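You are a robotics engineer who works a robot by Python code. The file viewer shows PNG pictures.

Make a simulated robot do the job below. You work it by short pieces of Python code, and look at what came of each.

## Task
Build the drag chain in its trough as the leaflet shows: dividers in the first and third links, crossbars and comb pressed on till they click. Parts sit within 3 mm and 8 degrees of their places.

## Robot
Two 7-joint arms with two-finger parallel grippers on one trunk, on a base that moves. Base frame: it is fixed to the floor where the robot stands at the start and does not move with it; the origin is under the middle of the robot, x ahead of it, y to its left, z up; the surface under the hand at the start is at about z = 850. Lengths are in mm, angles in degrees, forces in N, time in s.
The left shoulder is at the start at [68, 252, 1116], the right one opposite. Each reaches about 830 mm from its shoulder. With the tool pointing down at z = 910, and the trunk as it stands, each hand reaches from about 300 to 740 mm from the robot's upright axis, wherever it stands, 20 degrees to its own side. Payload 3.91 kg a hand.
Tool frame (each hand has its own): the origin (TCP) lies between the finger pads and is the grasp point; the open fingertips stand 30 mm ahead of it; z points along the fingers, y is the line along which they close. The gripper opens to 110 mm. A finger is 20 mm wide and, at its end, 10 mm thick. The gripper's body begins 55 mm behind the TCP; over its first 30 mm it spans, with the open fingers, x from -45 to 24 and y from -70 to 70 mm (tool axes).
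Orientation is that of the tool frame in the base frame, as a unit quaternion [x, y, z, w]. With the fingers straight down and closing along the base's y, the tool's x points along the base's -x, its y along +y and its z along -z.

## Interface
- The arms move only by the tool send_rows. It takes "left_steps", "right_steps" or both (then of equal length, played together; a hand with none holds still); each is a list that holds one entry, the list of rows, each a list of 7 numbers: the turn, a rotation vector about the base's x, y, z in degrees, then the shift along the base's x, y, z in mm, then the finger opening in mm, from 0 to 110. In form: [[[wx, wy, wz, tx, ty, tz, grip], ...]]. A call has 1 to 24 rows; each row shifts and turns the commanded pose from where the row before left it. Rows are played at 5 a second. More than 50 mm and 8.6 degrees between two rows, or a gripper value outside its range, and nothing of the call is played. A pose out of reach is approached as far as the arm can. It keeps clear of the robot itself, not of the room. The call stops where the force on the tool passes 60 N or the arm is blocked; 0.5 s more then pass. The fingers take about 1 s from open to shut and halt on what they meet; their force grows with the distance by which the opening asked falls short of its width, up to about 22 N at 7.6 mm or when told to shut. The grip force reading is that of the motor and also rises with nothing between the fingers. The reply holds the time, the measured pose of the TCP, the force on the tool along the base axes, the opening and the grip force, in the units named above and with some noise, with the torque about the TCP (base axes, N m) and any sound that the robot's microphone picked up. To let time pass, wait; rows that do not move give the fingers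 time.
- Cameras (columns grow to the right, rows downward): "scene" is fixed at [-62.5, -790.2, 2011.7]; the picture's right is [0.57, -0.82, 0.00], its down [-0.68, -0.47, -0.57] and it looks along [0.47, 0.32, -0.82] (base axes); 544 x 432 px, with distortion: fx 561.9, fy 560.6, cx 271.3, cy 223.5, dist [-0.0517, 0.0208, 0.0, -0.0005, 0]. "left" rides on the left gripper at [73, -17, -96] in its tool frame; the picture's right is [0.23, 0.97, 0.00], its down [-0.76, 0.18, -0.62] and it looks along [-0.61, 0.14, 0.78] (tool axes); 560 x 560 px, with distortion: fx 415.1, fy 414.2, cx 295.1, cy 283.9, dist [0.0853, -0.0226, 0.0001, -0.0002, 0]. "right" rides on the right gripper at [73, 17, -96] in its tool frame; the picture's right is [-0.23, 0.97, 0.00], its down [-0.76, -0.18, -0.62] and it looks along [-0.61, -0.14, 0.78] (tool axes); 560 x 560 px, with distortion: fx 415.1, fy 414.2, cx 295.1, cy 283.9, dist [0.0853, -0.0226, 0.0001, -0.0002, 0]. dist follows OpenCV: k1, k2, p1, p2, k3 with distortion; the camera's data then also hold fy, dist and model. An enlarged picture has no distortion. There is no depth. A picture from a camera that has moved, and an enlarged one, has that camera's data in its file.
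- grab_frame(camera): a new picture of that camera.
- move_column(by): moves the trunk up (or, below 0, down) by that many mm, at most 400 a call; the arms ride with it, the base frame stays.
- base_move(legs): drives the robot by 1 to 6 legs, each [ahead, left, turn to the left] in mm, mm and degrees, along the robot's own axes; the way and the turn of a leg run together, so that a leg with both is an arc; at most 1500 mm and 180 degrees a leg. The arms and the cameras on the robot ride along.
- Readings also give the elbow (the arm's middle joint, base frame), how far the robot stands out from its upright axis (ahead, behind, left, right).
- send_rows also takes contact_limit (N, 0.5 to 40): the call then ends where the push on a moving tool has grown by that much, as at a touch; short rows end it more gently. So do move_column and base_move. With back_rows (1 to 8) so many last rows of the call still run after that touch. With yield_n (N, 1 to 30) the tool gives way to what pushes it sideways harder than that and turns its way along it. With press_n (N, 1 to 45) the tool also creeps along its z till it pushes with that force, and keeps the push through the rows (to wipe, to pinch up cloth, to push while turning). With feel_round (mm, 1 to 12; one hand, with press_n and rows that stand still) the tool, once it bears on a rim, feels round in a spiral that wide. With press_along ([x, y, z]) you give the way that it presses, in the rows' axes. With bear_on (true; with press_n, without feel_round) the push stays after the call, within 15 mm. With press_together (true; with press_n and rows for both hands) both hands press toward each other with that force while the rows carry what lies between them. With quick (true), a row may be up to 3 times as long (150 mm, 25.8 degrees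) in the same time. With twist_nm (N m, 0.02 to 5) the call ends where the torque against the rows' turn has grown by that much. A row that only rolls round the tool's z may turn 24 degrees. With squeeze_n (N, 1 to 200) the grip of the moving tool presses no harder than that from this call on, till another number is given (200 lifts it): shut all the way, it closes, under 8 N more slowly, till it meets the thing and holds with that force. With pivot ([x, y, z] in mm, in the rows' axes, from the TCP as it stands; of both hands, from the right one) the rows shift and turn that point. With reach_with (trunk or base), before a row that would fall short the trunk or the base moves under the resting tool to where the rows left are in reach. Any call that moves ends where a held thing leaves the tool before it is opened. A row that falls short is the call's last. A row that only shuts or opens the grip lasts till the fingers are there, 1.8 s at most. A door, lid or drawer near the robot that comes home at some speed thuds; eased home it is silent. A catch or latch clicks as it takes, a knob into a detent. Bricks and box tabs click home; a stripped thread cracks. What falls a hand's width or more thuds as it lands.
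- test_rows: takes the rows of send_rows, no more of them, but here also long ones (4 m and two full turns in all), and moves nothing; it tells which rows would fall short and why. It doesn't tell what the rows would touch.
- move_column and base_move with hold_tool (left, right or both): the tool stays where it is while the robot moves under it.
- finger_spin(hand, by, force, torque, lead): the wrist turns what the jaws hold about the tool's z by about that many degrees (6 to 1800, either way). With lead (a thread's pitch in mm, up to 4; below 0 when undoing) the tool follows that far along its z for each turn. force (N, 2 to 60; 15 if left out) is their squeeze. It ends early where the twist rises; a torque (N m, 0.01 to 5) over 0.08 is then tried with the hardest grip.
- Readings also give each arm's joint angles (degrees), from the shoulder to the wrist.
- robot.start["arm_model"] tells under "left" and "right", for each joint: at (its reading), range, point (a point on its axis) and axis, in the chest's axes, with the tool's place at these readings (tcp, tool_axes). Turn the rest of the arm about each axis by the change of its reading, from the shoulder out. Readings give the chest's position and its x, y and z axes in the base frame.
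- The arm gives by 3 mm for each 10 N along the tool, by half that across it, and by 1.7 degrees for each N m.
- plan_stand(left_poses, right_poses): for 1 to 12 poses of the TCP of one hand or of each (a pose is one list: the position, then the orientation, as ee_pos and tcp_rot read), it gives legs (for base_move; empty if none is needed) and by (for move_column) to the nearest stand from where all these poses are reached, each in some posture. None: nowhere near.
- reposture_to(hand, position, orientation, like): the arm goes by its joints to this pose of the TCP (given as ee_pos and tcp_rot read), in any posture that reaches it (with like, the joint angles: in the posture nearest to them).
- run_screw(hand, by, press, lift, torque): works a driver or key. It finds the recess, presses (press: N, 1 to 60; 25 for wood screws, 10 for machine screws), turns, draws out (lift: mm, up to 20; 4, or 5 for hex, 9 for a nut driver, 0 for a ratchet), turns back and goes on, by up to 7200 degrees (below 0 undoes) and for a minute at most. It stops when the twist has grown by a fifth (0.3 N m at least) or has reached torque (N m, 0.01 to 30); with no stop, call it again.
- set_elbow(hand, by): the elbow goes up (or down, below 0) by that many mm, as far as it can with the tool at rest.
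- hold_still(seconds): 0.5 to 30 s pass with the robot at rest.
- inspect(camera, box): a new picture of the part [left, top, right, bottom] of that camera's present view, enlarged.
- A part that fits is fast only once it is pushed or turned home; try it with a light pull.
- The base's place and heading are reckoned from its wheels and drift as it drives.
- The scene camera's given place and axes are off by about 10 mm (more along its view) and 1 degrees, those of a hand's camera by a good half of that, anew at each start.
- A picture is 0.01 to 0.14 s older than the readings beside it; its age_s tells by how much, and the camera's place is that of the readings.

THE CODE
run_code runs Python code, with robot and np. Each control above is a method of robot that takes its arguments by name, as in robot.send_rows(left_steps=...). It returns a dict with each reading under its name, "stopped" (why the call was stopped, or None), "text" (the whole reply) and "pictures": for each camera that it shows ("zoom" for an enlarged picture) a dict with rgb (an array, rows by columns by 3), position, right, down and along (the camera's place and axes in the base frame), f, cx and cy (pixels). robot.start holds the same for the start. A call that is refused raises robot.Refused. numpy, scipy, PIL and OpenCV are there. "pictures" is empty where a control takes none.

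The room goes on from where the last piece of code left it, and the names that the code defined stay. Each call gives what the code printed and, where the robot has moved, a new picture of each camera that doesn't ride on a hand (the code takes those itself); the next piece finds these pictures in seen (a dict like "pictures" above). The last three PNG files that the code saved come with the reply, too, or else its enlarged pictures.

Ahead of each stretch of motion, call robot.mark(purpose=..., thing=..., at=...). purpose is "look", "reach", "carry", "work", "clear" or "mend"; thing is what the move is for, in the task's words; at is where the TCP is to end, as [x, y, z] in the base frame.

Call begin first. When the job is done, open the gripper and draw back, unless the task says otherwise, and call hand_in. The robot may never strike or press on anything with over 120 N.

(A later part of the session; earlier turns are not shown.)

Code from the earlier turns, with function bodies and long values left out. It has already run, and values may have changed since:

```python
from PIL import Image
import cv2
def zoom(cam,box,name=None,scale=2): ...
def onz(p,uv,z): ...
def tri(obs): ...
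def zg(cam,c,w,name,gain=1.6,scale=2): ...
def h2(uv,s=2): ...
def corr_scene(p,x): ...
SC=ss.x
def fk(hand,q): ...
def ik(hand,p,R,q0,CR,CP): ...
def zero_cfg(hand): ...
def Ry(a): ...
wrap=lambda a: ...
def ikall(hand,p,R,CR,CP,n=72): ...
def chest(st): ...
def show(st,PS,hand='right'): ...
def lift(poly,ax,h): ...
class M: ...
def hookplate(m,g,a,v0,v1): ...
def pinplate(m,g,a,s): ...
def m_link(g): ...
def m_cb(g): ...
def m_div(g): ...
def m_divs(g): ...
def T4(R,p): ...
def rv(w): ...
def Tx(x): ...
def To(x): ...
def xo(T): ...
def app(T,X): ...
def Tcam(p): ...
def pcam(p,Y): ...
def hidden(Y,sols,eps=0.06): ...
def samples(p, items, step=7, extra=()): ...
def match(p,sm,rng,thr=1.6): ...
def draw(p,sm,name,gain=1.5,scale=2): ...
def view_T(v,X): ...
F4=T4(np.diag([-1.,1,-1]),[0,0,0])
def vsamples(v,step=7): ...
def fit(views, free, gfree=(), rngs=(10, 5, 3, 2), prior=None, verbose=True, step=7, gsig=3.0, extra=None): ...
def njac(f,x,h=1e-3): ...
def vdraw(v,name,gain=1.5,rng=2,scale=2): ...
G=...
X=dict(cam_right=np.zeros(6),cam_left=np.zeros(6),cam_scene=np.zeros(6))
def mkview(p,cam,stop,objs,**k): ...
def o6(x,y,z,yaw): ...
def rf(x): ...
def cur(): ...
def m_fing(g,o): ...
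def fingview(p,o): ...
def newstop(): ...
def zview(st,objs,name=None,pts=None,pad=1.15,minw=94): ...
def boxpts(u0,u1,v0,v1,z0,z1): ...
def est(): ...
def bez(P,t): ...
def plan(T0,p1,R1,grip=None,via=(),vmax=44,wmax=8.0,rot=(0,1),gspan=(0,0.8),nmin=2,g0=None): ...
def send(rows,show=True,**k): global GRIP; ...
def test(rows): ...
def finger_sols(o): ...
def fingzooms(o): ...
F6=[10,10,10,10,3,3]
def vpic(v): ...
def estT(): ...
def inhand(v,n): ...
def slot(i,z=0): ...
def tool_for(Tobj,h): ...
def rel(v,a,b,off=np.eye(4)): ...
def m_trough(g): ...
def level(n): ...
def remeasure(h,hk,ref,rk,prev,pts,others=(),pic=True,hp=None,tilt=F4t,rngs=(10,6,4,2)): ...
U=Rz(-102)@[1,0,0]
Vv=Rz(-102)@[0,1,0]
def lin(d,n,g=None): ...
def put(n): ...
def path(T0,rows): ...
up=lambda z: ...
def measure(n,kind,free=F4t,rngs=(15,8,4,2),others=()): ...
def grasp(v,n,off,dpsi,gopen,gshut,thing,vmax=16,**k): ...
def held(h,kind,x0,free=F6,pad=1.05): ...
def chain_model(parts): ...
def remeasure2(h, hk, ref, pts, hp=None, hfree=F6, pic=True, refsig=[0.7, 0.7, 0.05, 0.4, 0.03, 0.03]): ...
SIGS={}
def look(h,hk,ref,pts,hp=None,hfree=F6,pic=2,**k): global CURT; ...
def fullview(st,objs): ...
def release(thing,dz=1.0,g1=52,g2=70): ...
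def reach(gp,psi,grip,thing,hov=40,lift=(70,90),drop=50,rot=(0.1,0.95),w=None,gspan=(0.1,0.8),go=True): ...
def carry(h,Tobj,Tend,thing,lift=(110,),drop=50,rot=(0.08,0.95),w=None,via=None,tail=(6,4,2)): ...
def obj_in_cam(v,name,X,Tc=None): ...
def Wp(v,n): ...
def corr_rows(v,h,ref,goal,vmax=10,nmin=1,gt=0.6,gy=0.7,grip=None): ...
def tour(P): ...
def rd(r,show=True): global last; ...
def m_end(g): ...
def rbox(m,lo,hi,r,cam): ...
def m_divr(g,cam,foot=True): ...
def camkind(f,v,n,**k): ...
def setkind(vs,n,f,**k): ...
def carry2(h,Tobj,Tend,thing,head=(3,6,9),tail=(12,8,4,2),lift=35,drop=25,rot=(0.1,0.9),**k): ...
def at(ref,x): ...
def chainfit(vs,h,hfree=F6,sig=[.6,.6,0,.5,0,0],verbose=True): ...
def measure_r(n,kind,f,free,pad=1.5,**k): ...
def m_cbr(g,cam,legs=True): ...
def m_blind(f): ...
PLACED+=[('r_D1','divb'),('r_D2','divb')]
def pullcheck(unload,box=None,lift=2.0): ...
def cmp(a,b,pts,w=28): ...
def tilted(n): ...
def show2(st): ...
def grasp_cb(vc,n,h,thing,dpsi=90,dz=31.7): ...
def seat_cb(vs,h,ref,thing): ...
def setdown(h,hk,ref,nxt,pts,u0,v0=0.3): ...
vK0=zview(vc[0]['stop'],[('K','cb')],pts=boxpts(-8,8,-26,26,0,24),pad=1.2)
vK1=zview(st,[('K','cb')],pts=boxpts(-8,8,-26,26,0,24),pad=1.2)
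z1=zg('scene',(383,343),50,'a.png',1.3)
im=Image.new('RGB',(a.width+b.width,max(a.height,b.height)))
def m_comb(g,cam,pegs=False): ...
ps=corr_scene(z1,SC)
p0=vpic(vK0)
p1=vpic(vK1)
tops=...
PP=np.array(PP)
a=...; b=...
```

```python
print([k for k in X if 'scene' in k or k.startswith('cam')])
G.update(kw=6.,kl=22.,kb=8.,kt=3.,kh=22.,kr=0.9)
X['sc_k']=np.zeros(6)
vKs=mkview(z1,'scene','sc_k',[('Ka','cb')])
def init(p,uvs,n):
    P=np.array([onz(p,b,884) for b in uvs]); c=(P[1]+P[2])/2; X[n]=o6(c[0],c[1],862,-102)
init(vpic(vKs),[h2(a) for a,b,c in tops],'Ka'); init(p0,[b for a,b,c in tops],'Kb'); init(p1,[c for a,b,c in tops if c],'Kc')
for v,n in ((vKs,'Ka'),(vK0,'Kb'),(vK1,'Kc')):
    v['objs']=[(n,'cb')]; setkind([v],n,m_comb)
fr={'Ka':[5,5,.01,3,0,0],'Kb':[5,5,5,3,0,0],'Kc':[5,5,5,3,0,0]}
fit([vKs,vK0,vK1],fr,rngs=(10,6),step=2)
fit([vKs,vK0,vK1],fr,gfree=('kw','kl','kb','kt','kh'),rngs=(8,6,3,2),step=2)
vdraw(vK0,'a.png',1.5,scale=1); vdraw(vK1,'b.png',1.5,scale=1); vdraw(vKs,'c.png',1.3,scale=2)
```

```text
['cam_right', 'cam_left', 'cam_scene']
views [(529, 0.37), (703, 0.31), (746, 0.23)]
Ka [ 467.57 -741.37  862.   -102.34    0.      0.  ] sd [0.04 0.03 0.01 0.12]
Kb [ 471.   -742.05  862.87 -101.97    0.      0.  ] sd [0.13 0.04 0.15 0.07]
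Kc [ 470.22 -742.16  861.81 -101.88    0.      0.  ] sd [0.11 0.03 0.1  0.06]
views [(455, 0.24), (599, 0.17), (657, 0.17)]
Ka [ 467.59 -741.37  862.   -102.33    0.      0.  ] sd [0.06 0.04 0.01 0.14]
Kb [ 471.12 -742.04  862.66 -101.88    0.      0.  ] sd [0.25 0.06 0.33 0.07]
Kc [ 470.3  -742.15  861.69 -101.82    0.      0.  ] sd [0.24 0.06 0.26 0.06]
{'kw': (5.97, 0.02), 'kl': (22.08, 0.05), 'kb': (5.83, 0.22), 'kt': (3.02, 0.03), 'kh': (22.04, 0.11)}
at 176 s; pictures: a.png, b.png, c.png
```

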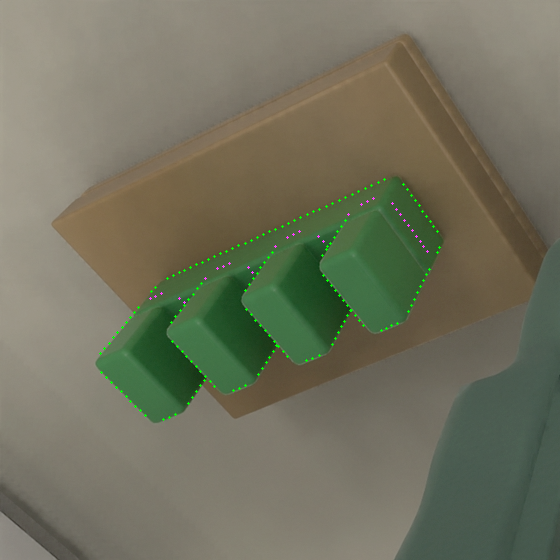

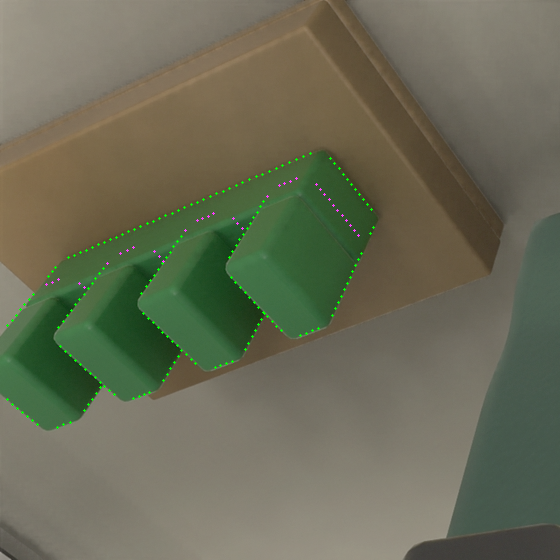

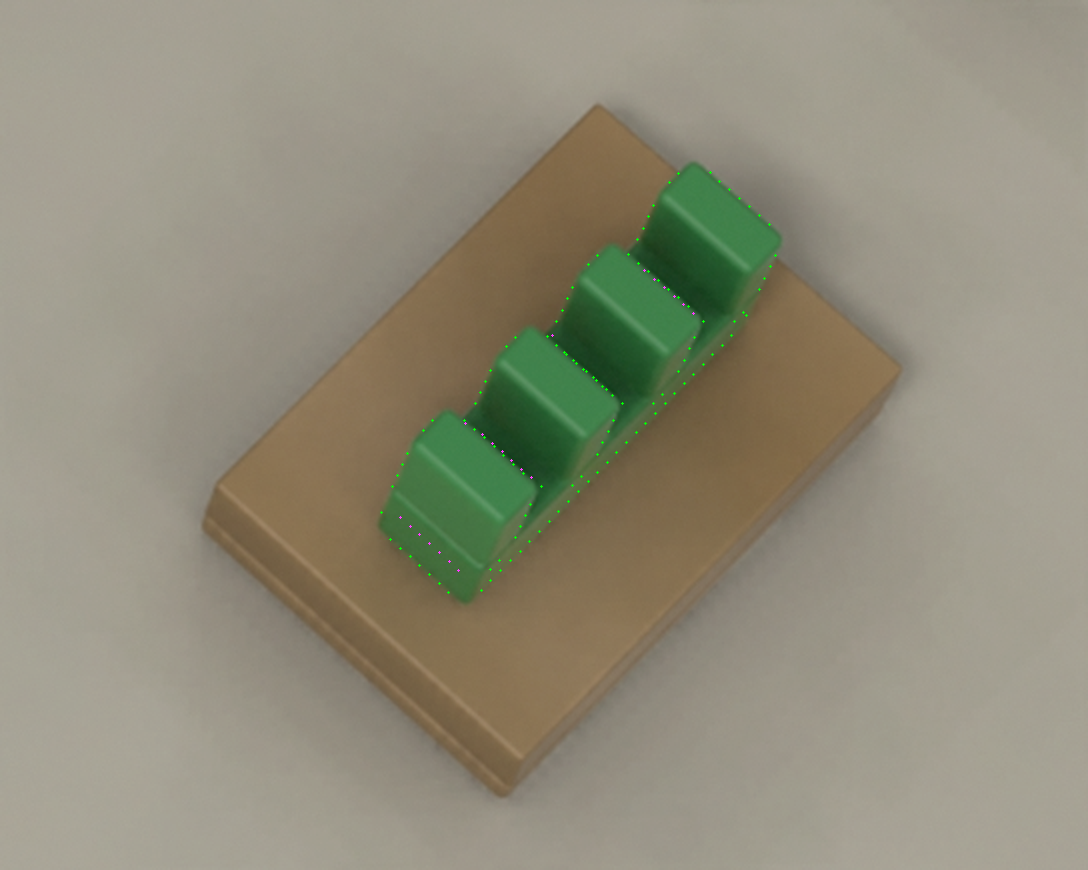

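```python
G.update(kw=6.,kl=22.05,kb=8.,kt=3.,kh=22.)
sp=corr_scene(robot.grab_frame(camera='scene')['pictures']['scene'],SC)
print('leaflet foot',onz(sp,(307,232),850),onz(sp,(445,346),850))
X['K']=o6(469.5,-742,862,-101.9)
gp=np.array([469.5,-742,896.])
reach(gp,-11.9,40,"comb",hov=32,lift=(60,70),drop=45,go=False)
Tk=at('r_E',[29,0,12,0,0,0]); print(xo(Tk))
r=tour([(489.6,-251,950,-11.9),(469.5,-742,930,-11.9),(469.5,-742,895,-11.9),(469.5,-742,930,-11.9),(Tk[0,3],Tk[1,3],930,-11.9),(Tk[0,3],Tk[1,3],888,-11.9)])
```

```text
leaflet foot [ 624.9  -447.97  850.  ] [ 541.2 -856.7  850. ]
[[491, -252, 934, -12, 28], [490, -272, 958, -12, 28], [488, -314, 968, -12, 29], [486, -357, 972, -12, 31], [484, -400, 973, -12, 32], [482, -443, 973, -12, 33], [481, -486, 971, -12, 35], [479, -529, 969, -12, 36], [477, -571, 966, -12, 38], [475, -614, 962, -12, 39], [473, -657, 956, -12, 40], [471, -699, 949, -12, 40], [470, -731, 939, -12, 40], [469, -742, 928, -12, 40]]
15 every row is in reach
[ 474.26 -329.36  865.82 -101.77    0.      0.  ]
6 every row is in reach
at 176 s; pictures: scene
```

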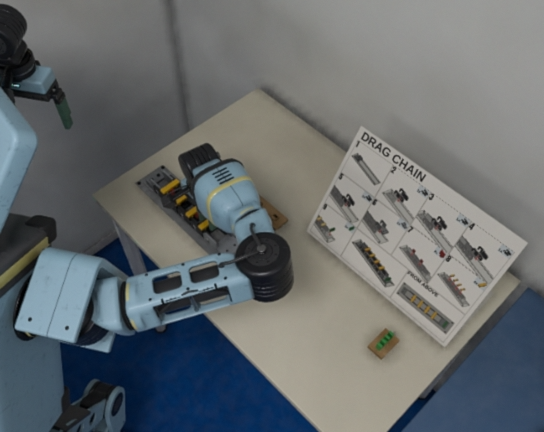

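```python
reach(gp,-11.9,40,"comb",hov=32,lift=(60,70),drop=45)
vk=measure_r('K','cb',m_comb,[5,5,3,2,.3,.3],pad=1.3)
```

```text
[[491, -252, 934, -12, 28], [490, -272, 958, -12, 28], [488, -314, 968, -12, 29], [486, -357, 972, -12, 31], [484, -400, 973, -12, 32], [482, -443, 973, -12, 33], [481, -486, 971, -12, 35], [479, -529, 969, -12, 36], [477, -571, 966, -12, 38], [475, -614, 962, -12, 39], [473, -657, 956, -12, 40], [471, -699, 949, -12, 40], [470, -731, 939, -12, 40], [469, -742, 928, -12, 40]]
15 every row is in reach
t 179.3 stop  pos [466.8, -741.4, 927.3] ypr [-11.82   0.2    0.25] F [-0.7, 0.6, 0.0] M [0.03, 0.01, 0.03] open 39.6 0.0 q [-38  78  76  62  82 -96  -7] elbow [ 187. -617. 1096.] {}
goal [ 469.5 -742.   928. ] -11.9 est [ 467.76 -742.65  927.3   -11.94    0.2     0.19]
views [(199, 0.2)]
K [ 470.39 -743.88  860.83 -101.88   -0.     -0.02] sd [0.25 0.08 0.39 0.11 0.24 0.16]
in hand frame [  3.04  -0.88 -66.46 -89.94   0.19  -0.21]
at 179 s; pictures: scene, a.png, b.png
```

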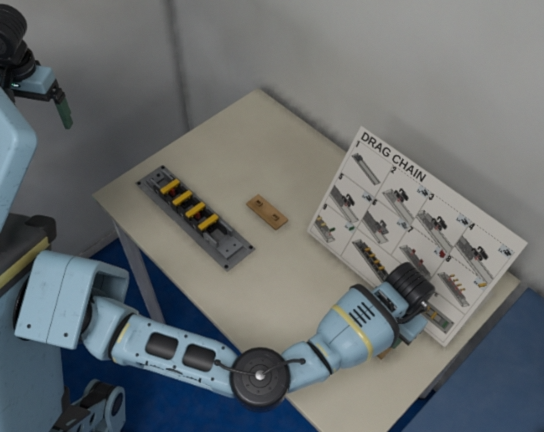

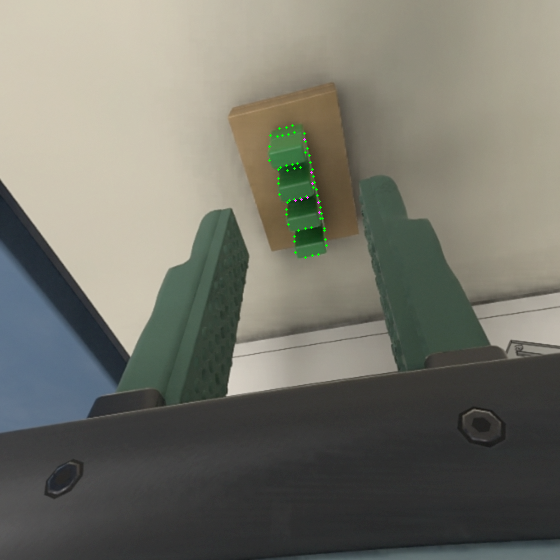

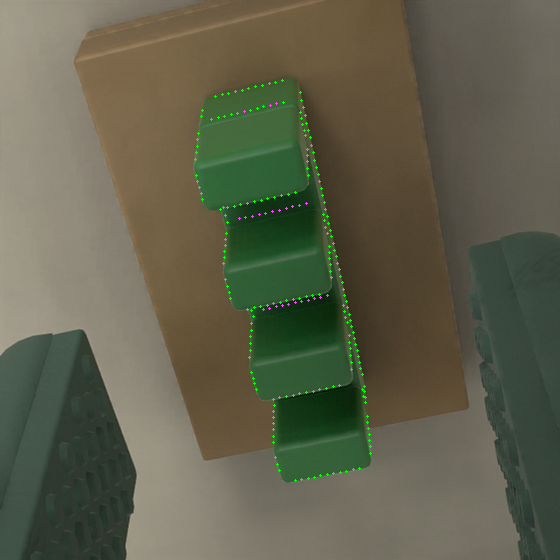

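```python
for k in X:
    if k.startswith('h_'): print(k,X[k])
e=inhand(vk[1],'K'); Rh=(estT()@F4)[:3,:3]
y0=float(np.mean([X[k][1] for k in ('h_10','h_11')]))
d=Rh@np.array([e[0]-0.3,e[1]-y0,e[2]+33.5]); print(d)
robot.mark(purpose="reach",thing="comb",at=(estT()[:3,3]+d).tolist())
rows=[[0,0,0,*(d*[fx,fx,fz]).round(3).tolist(),g] for fx,fz,g in ((0.45,0.2,36),(0.4,0.35,31),(0.15,0.3,26),(0,0.15,26))]
send(rows)
vk=measure_r('K','cb',m_comb,[5,5,3,2,.3,.3],pad=1.3)
zg('scene',(197,218),135,'c.png',1.8);
```

```text
h_f [0. 0. 0. 0. 0. 0.]
h_1 [ -6.55  -0.15 -39.05 180.11   0.17  -0.04]
h_2 [ -4.86  -0.03 -40.78 179.8   -0.06  -0.34]
h_3 [ -5.59  -0.17 -40.42 180.07   0.25   0.02]
h_4 [ -6.59  -0.13 -38.55 180.03   0.17   0.03]
h_5 [ -3.06  -0.1  -41.35 179.93   0.19   0.44]
h_6 [  0.15  -0.08 -34.88 -90.05  -0.02   0.02]
h_7 [ -0.57   0.12 -35.1  -90.35   0.05   0.24]
h_8 [ -0.13   0.03 -31.38 -89.93  -0.33  -0.16]
h_9 [ -8.87  -0.05 -32.    -0.03   0.14  27.42]
h_10 [ -0.06  -0.07 -32.34 -89.85   0.16  -0.24]
h_11 [  0.4   -0.06 -29.79 -89.84  -0.05  -0.14]
[  2.42  -1.22 -32.97]
t 180.5 stop  pos [471.2, -743.4, 895.2] ypr [-12.29   0.09   0.24] F [0.8, -0.2, 0.2] M [-0.05, 0.0, 0.02] open 25.6 0.0 q [-38  79  69  60  85 -90  -7] elbow [ 191. -617. 1092.] {}
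views [(201, 0.2)]
K [ 470.18 -743.18  862.33 -101.8    -0.17    0.14] sd [0.17 0.06 0.24 0.09 0.19 0.16]
in hand frame [ -1.4    0.45 -33.26 -89.43  -0.04  -0.03]
at 180 s; pictures: scene, a.png, b.png, c.png
```

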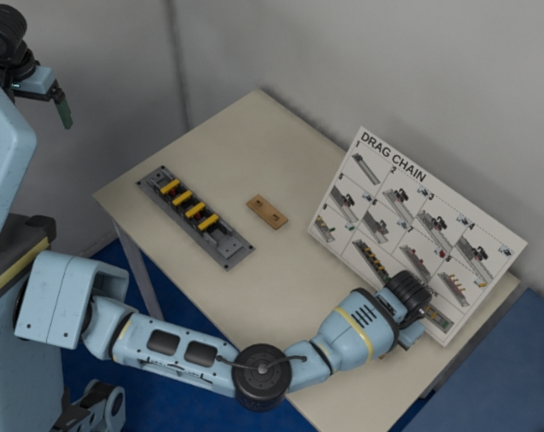

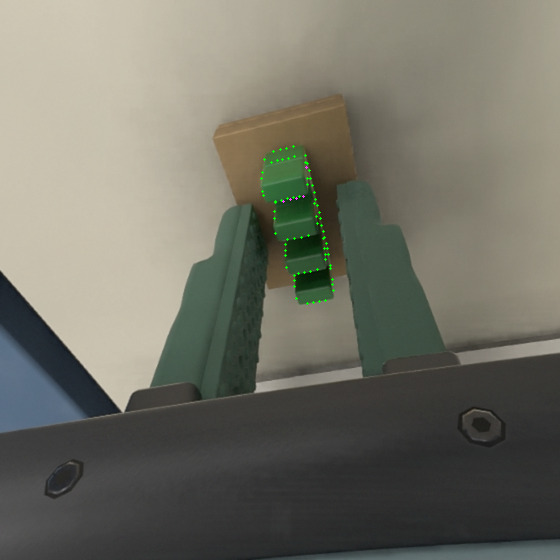

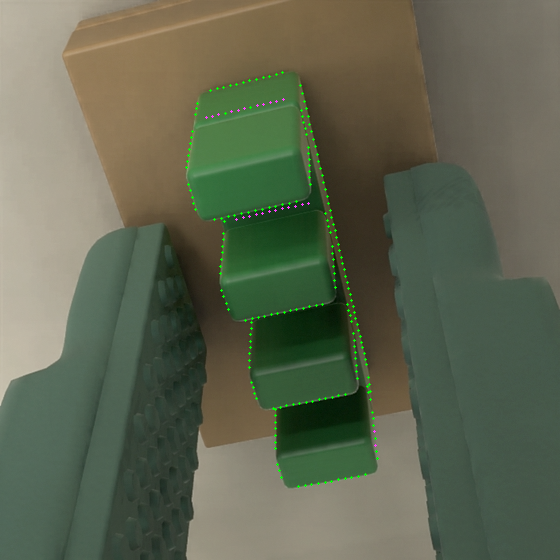

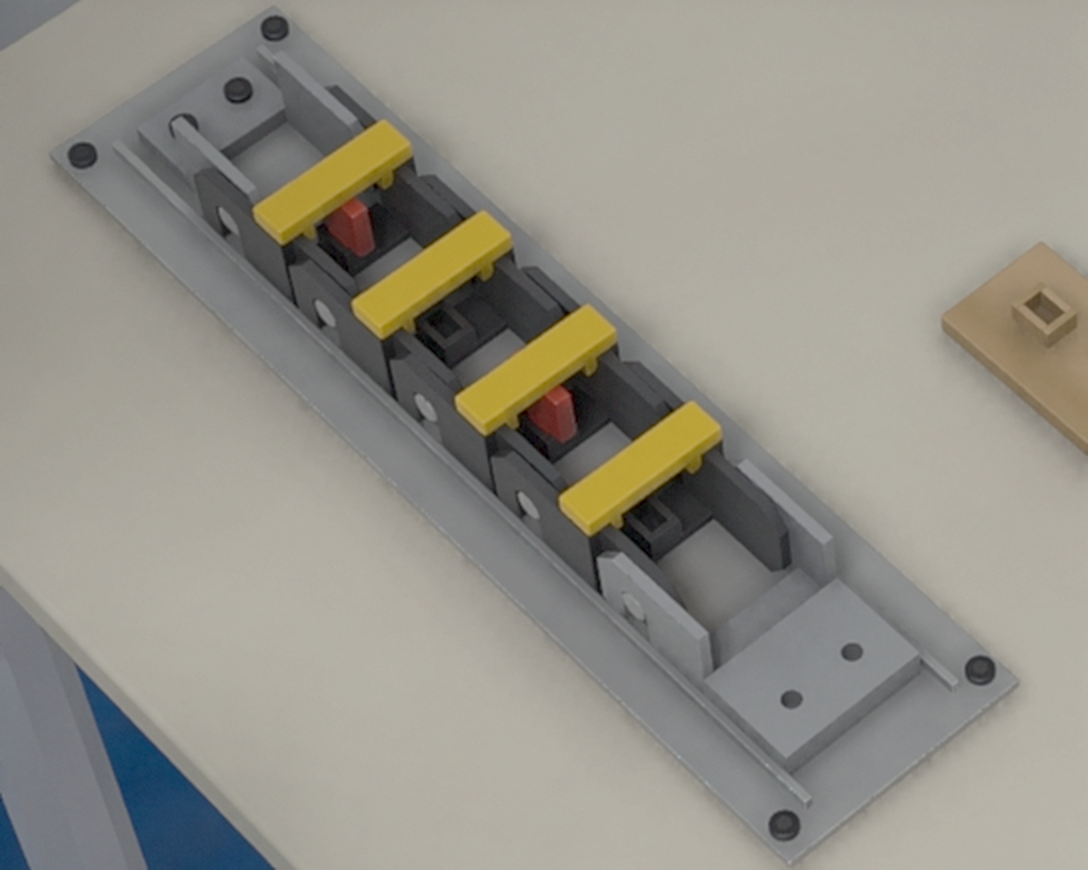

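```python
d=Rh@np.array([-0.8,0.35,0])
send([[0,0,0.35,*d.round(3).tolist(),18],[0,0,0,0,0,0,0],[0,0,0,0,0,0,0]])
vk=measure_r('K','cb',m_comb,[5,5,3,2,.3,.3],pad=1.3)
X['h_12']=inhand(vk[1],'K')
Tend=at('r_E',[29,0,12,0,0,0])
robot.mark(purpose="carry",thing="comb",at=tool_for(Tend,'h_12')[:3,3].tolist())
send([[0,0,0,0,0,t,0] for t in (2,4,5,5)],contact_limit=6)
st=newstop(); v=fullview(st,[('h_12','cb')]); KK=camkind(m_comb,v,'h_12')
vz=zview(st,[('h_12',KK)],pad=1.6); fit([vz],{'h_12':F6},rngs=(6,3,2),step=3)
vdraw(vz,'b.png',1.4,scale=2)
```

```text
t 181.3 stop  pos [469.4, -742.4, 894.9] ypr [-11.82   0.2    0.25] F [-0.1, 0.1, 0.3] M [0.01, 0.0, 0.04] open 11.6 21.5 q [-38  78  69  60  85 -90  -7] elbow [ 190. -617. 1091.] {'right_mean force': [-0.21, 0.49, -0.31]}
views [(99, 0.15)]
K [ 470.94 -742.94  863.12 -101.81   -0.12    0.07] sd [0.19 0.09 0.29 0.13 0.22 0.21]
in hand frame [ -0.55   0.02 -32.77 -89.88   0.04   0.04]
t 182.5 stop  pos [471.1, -742.8, 910.6] ypr [-11.82   0.2    0.25] F [-0.3, -0.2, 0.8] M [0.0, 0.01, -0.03] open 11.6 21.9 q [-37  78  72  61  83 -93  -7] elbow [ 190. -616. 1091.] {}
views [(206, 0.28)]
h_12 [ -0.43  -0.05 -33.07 -90.04  -0.09  -0.17] sd [0.14 0.11 0.22 0.12 0.22 0.34]
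at 183 s; pictures: scene, a.png, b.png
```

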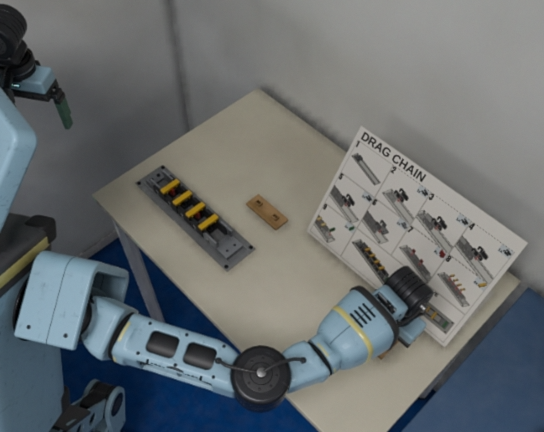

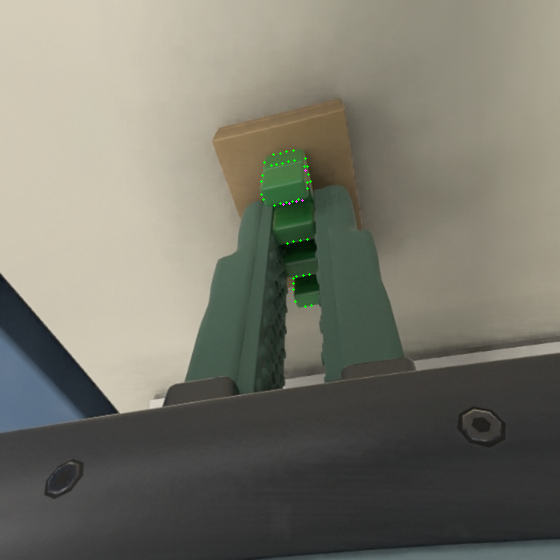

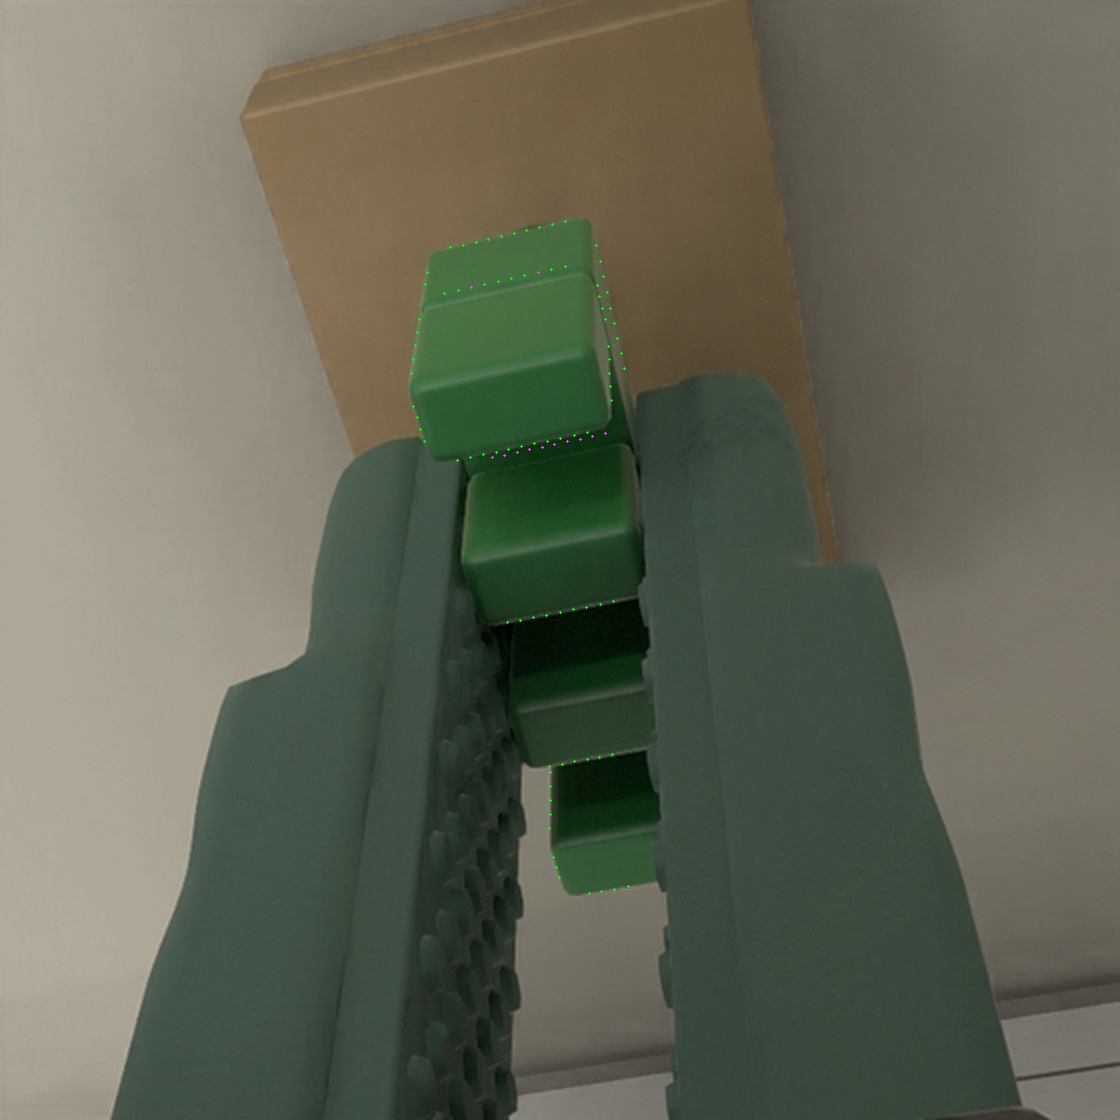

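```python
carry2('h_12',at('r_E',[29,0,12+16,0,0,0]),Tend,"comb",head=(5,),tail=(8,4,2),lift=20,drop=20)
SE=boxpts(0,45,-28,28,0,14)
vs=look('h_12',KK,'r_E',SE,hfree=[.2,.1,.3,.2,.2,.3],pic=2)
```

```text
[[471, -743, 916, -12, 0], [471, -729, 923, -12, 0], [471, -698, 927, -12, 0], [471, -658, 931, -12, 0], [472, -618, 934, -12, 0], [472, -577, 936, -12, 0], [473, -537, 938, -12, 0], [473, -496, 939, -12, 0], [473, -455, 939, -12, 0], [474, -415, 939, -12, 0], [474, -374, 937, -12, 0], [474, -343, 934, -12, 0], [475, -329, 929, -12, 0], [475, -329, 921, -12, 0], [475, -329, 917, -12, 0], [475, -329, 915, -12, 0]]
17 every row is in reach
t 186.2 stop  pos [474.8, -329.9, 913.2] ypr [-11.82   0.2    0.25] F [0.2, 0.1, 0.1] M [0.02, -0.04, -0.02] open 11.6 22.2 q [-41  98  66 118  91 -85  69] elbow [ 286. -571. 1127.] {}
goal [ 474.63 -329.49  914.9   -11.74    0.17   -0.09] est [ 475.36 -329.52  913.65  -11.91    0.12    0.24]
views [(419, 0.23), (342, 0.27), (200, 0.2)]
Ts90 [ 531.94  -55.41  852.87 -101.82    0.2    -0.04] sd [0.42 0.14 0.46 0.09 0.1  0.1 ]
r_L1 [50.46 -0.34  0.   -0.25  0.    0.  ] sd [0.6 0.6 0.5]
r_L2 [99.92 -0.41  0.   -0.21  0.    0.  ] sd [0.6 0.6 0.5]
r_L3 [149.64  -0.26   0.    -0.17   0.     0.  ] sd [0.6 0.6 0.5]
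r_L4 [199.68  -0.86   0.    -0.2    0.     0.  ] sd [0.18 0.18 0.3 ]
r_E [250.05  -0.74   0.     0.09   0.     0.  ] sd [0.09 0.09 0.11]
r_D1 [50.48 -0.29 12.6  -0.19  0.    0.  ] sd []
r_D2 [150.91   0.32  12.6    0.02   0.     0.  ] sd []
r_X1 [49.93 -0.13 33.9   0.17 -0.19  0.08] sd []
r_X2 [100.01  -0.73  34.27 179.99  -0.08  -0.23] sd []
r_X3 [150.25   0.21  33.89   0.    -0.1   -0.19] sd []
r_X4 [199.7   -0.47  33.85  -0.14  -0.16  -0.16] sd []
h_12 [ -0.38  -0.03 -33.06 -90.01  -0.1   -0.11] sd [0.07 0.04 0.13 0.08 0.12 0.14]
held in ref [29.82  1.03 27.52 -0.19 -0.55  0.06] in trough [279.87   0.33  27.52  -0.1   -0.55   0.06]
at 186 s; pictures: scene, a.png, b.png
```

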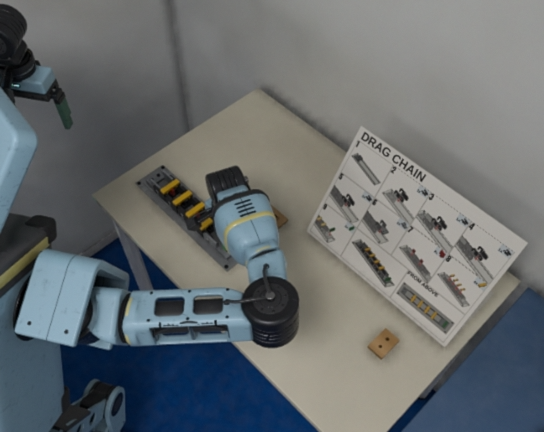

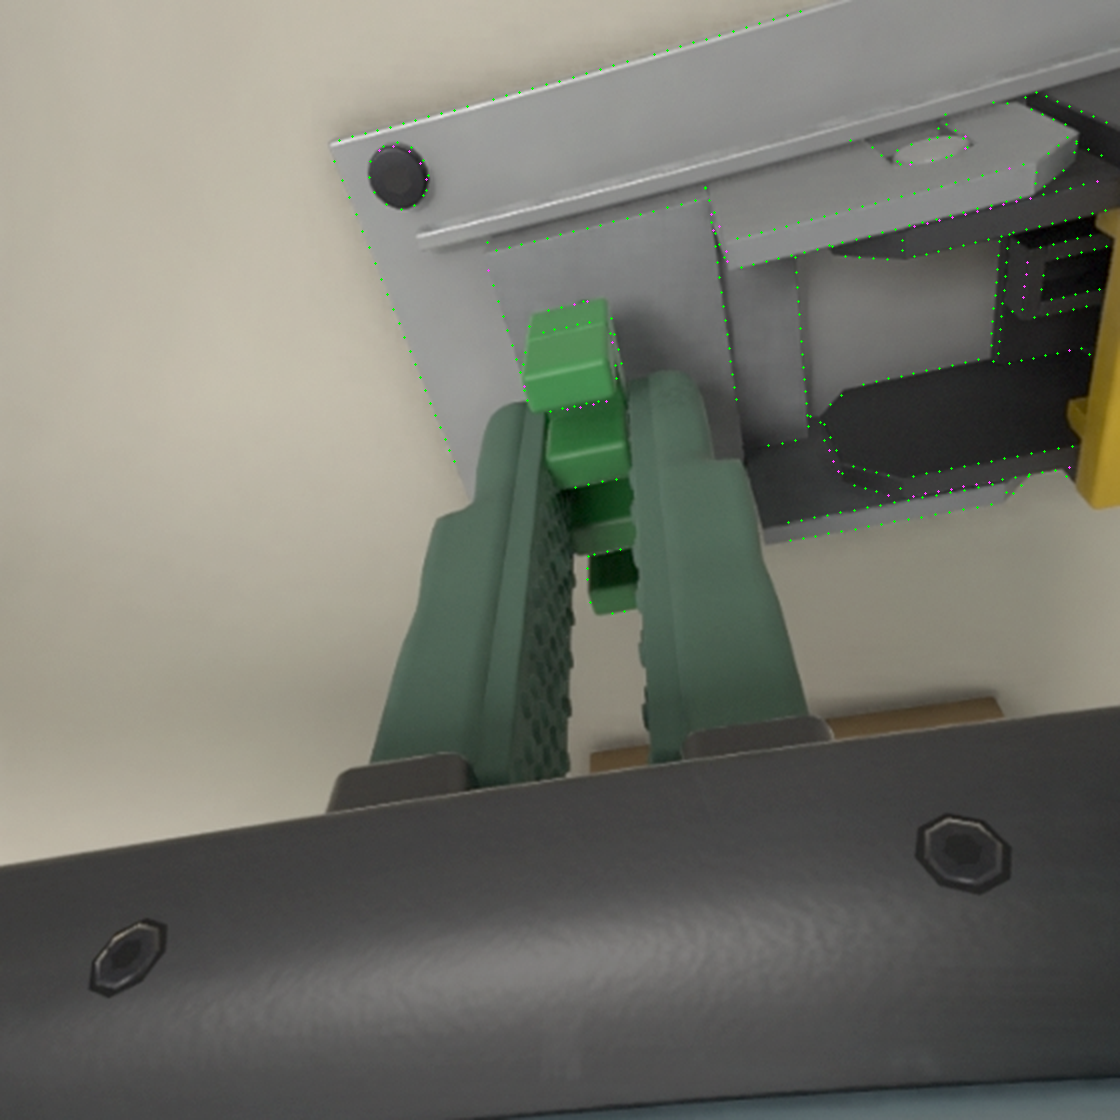

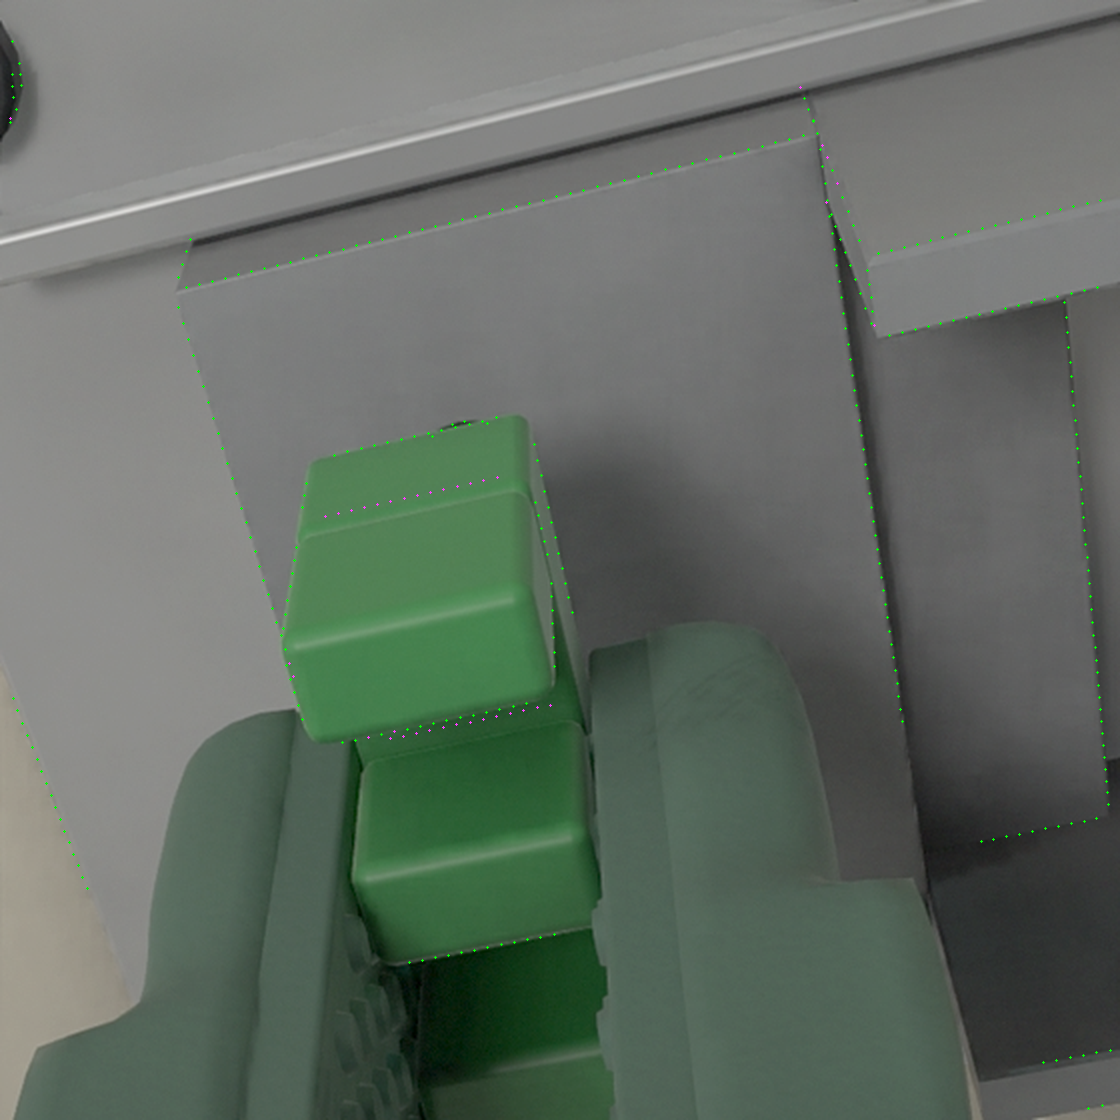

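```python
z3=zg('scene',(383,343),50,'c.png',1.3,scale=1)
g=cv2.cvtColor(z3['rgb'].astype(np.uint8),cv2.COLOR_RGB2GRAY); n,lab,stt,cen=cv2.connectedComponentsWithStats((g<70).astype(np.uint8))
H=[onz(corr_scene(z3,SC),cen[i],862) for i in range(1,n) if stt[i,4]>200]; print(H,[np.linalg.norm(H[0]-h) for h in H[1:]],np.mean(H,0),X['Ka'])
robot.mark(purpose="carry",thing="comb",at=tool_for(Tend,'h_12')[:3,3].tolist())
send(corr_rows(vs[0],'h_12','r_E',[29,0,22.0,0,0,0],nmin=2),contact_limit=4)
vs=look('h_12',KK,'r_E',SE,hfree=[.2,.1,.3,.2,.2,.3],pic=1,verbose=False)
```

```text
[array([ 479.12, -744.03,  862.  ]), array([ 455.58, -738.9 ,  862.  ])] [24.092613312259207] [ 467.35 -741.46  862.  ] [ 467.59 -741.37  862.   -102.33    0.      0.  ]
shift [-1.    1.06 -5.52] turn [-0.1  -0.32  0.14]
t 187.2 stop  pos [472.3, -328.5, 907.5] ypr [-11.48   0.26  -0.32] F [0.5, 0.7, -0.1] M [0.03, 0.02, -0.01] open 11.6 22.2 q [-41  98  65 119  90 -84  70] elbow [ 286. -571. 1127.] {}
held in ref [28.16 -0.51 21.85  0.27  0.07  0.28] in trough [278.16  -1.2   21.85   0.34   0.07   0.28]
at 187 s; pictures: scene, c.png, a.png, b.png
```

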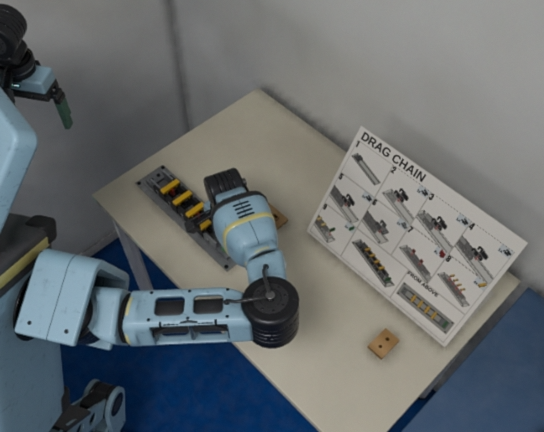

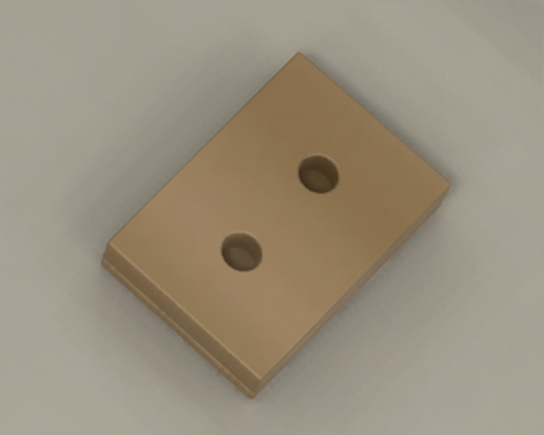

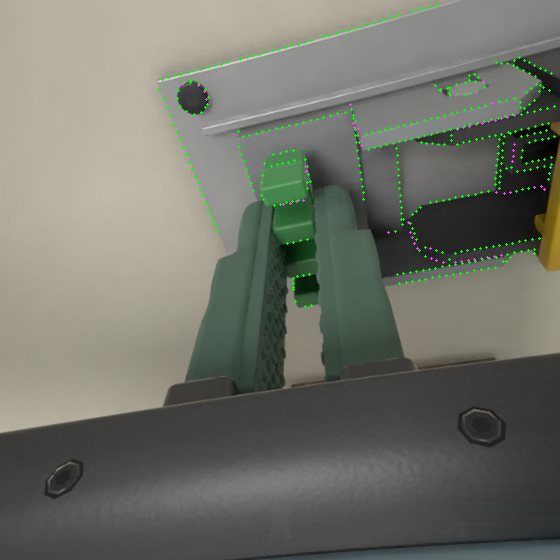

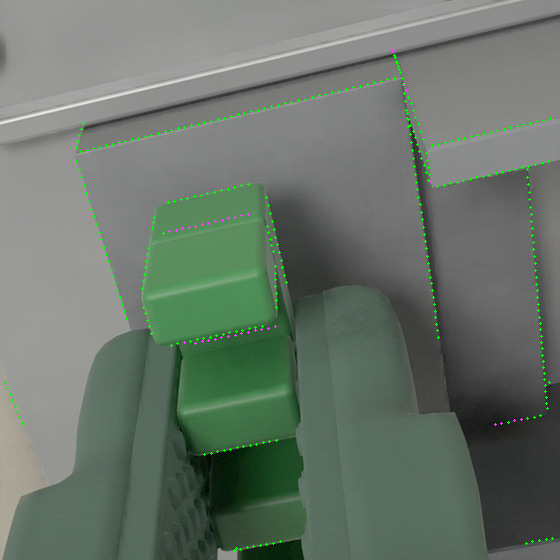

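```python
send(lin(0.7*U+0.45*Vv+up(-0.8),1)+lin(up(-1.0),1)+lin(up(-8.0),5),contact_limit=4)
vs=look('h_12',KK,'r_E',SE,hfree=[.2,.1,.3,.2,.2,.3],pic=1,verbose=False); print(X['h_12'],X['r_E'])
```

```text
t 188.9 stop  pos [473.2, -329.0, 899.4] ypr [-11.59   0.26  -0.32] F [0.0, 0.3, 1.2] M [-0.01, 0.02, -0.01] open 11.6 21.4 q [-42  98  64 119  89 -83  69] elbow [ 283. -570. 1129.] {}
held in ref [29.26  0.08 13.33  0.28  0.05  0.4 ] in trough [279.28  -0.6   13.33   0.36   0.05   0.4 ]
[ -0.48   0.03 -32.87 -89.91  -0.08   0.1 ] [250.02  -0.71   0.     0.08   0.     0.  ]
at 189 s; pictures: scene, a.png, b.png
```

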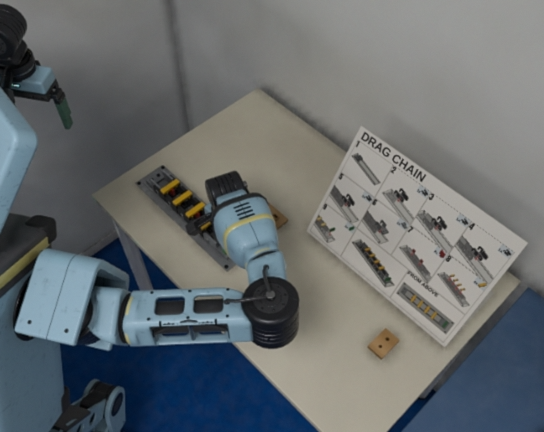

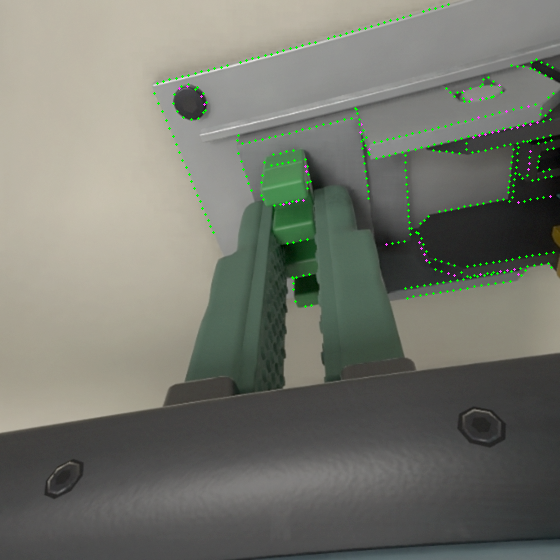

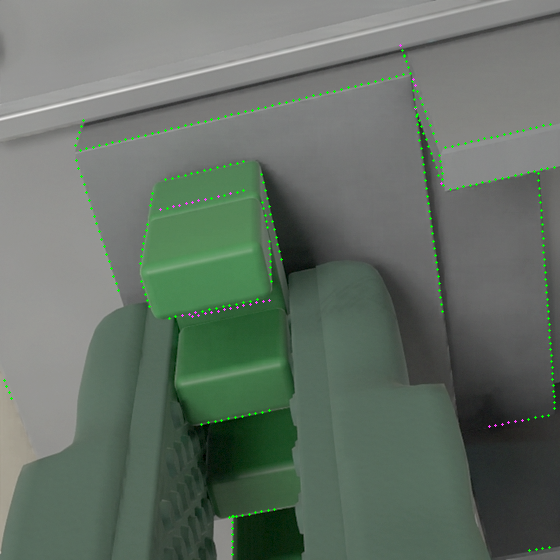

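```python
robot.mark(purpose="work",thing="comb",at=(estT()[:3,3]+up(-1.5)).tolist())
r=send(lin(up(-9.0),5)+lin(up(0),2),contact_limit=28)
print(r['text'][-400:])
vs=look('h_12',KK,'r_E',SE,hfree=[.4,.1,1,.2,.2,.6],pic=1,verbose=False); print(X['h_12'],X['r_E'])
```

```text
t 190.5 stop  pos [473.5, -329.4, 897.4] ypr [-11.48   0.26  -0.32] F [0.2, -4.3, 19.2] M [0.0, 0.23, 0.0] open 11.6 21.8 q [-42  98  64 118  89 -82  69] elbow [ 283. -571. 1129.] {'right_mean force': [-0.73, -4.24, 18.5], 'heard': 'snap'}
18.4, 89.0, -82.4, 69.2]
right_elbow: [283.3, -571.1, 1129.2]
right joints allow a turn about the tool's z of: [100.0, -240.0]
trunk travel left (down, up): [-381.0, 134.0]
robot x, y, heading: [-60.3, -82.7, 21.5]
stands out: [477.0, 299.0, 318.0, 647.0]
chest position: [-14.5, -69.6, 1125.1]
chest axes: [[0.8162, 0.3252, -0.4776], [-0.3704, 0.9289, -0.0005], [0.4435, 0.1774, 0.8786]]
heard: snap
held in ref [28.91 -0.1  12.4   0.29 -0.06  0.34] in trough [278.99  -0.67  12.4    0.39  -0.06   0.34]
[ -0.52   0.03 -32.77 -89.9   -0.16   0.14] [250.08  -0.62   0.     0.1    0.     0.  ]
at 191 s; pictures: scene, a.png, b.png
```

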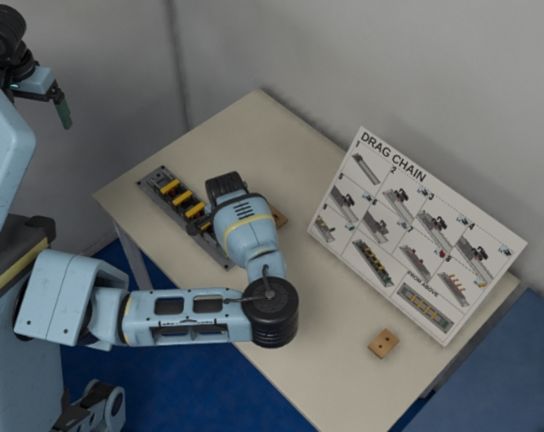

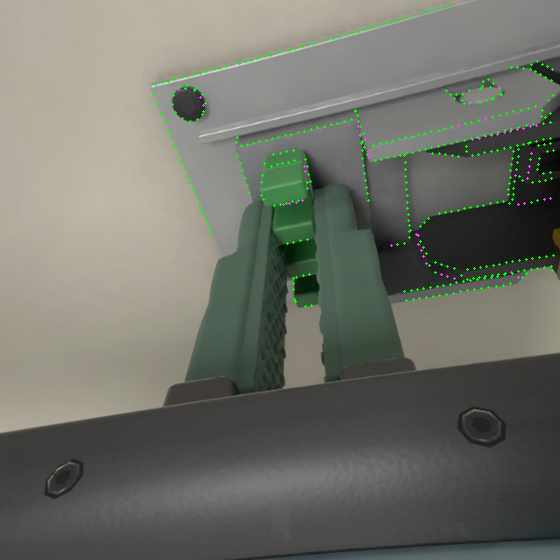

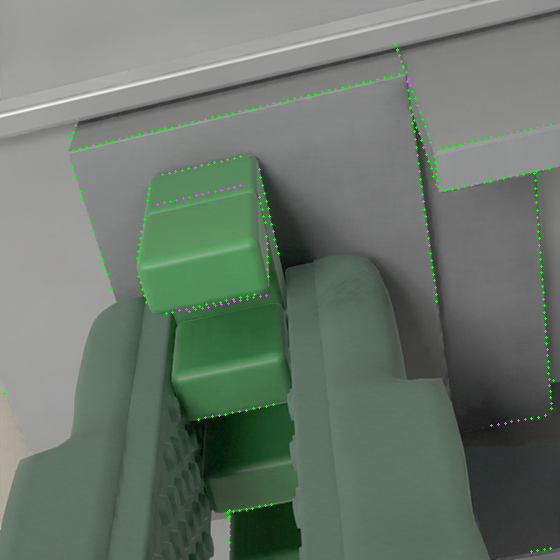

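```python
box=[150,40,510,400]
za=zoom('right',box)
r=send(lin(up(8.3),2)+lin(up(3.2),2)+lin(up(0),2))
zb=zoom('right',box)
def zp(x,y): return (int((x-150)*560/360),int((y-40)*560/360))
cmp(za,zb,{'screw':zp(190,104),'bracket corner':zp(372,155),'comb':zp(286,175),'bracket edge':zp(367,200)})
```

```text
t 191.8 stop  pos [473.9, -329.8, 901.5] ypr [-11.59   0.26  -0.32] F [0.0, 0.7, 0.0] M [-0.02, -0.02, -0.01] open 11.6 21.3 q [-41  98  64 119  89 -83  69] elbow [ 286. -571. 1125.] {'right_mean force': [-0.25, 0.03, -0.74]}
screw moved px 4 -4 0.98
bracket corner moved px 0 -1 0.99
comb moved px 0 0 0.98
bracket edge moved px 0 0 0.99
at 192 s; pictures: scene, a.png
```

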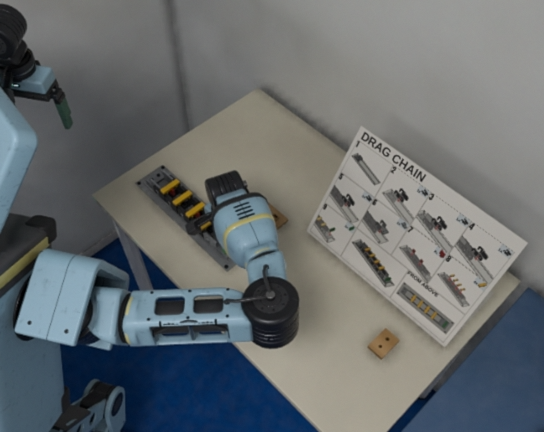

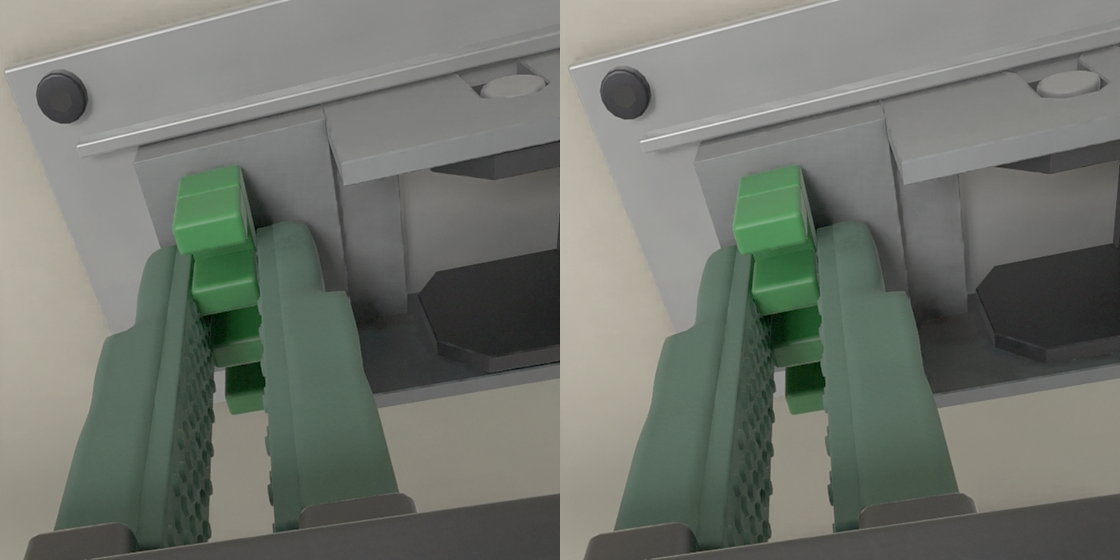

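```python
keep={n:X[n].copy() for n,k in PLACED}
X['r_E'][2]=3; SIGS['r_E']=[1,1,2,.5,.5,1]
vs=look('h_12',KK,'r_E',SE,hfree=[.2,.1,.2,.2,.3,.2],pic=1,verbose=False); print(X['r_E'],X['r_L4']); eE=X['r_E'].copy()
SIGS.pop('r_E'); X.update(keep)
robot.mark(purpose="work",thing="comb",at=(estT()[:3,3]+up(-eE[2])).tolist())
send(lin(np.clip(0.5*(250-eE[0]),-.6,.6)*U+np.clip(0.5*(-0.4-eE[1]),-.6,.6)*Vv+up(-0.5),1)+lin(up(-eE[2]-1.0),3),contact_limit=6)
vs=look('h_12',KK,'r_E',SE,hfree=[.2,.1,.2,.2,.3,.2],pic=1,verbose=False); print([(n,X[n][[0,1,3]]) for n,k in PLACED[:5]])
```

```text
held in ref [28.9  -0.1  12.37  0.34 -0.47  0.35] in trough [279.16  -0.7   15.01   0.37   0.05   0.31]
[250.27  -0.5    2.62   0.03   0.52  -0.04] [199.77  -0.73   0.    -0.28   0.     0.  ]
t 192.8 stop  pos [474.7, -327.8, 898.1] ypr [-11.48   0.26  -0.32] F [0.0, -0.3, 1.7] M [-0.02, 0.12, 0.02] open 11.6 21.7 q [-42  98  64 118  89 -82  69] elbow [ 282. -570. 1128.] {}
held in ref [28.92 -0.1  12.39  0.24 -0.26  0.34] in trough [278.44  -0.56  12.39   0.33  -0.26   0.34]
[('r_L1', array([50.46, -0.34, -0.25])), ('r_L2', array([99.92, -0.41, -0.21])), ('r_L3', array([149.64,  -0.26,  -0.17])), ('r_L4', array([199.85,  -0.84,  -0.29])), ('r_E', array([249.51,  -0.51,   0.09]))]
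at 193 s; pictures: scene, a.png, b.png
```

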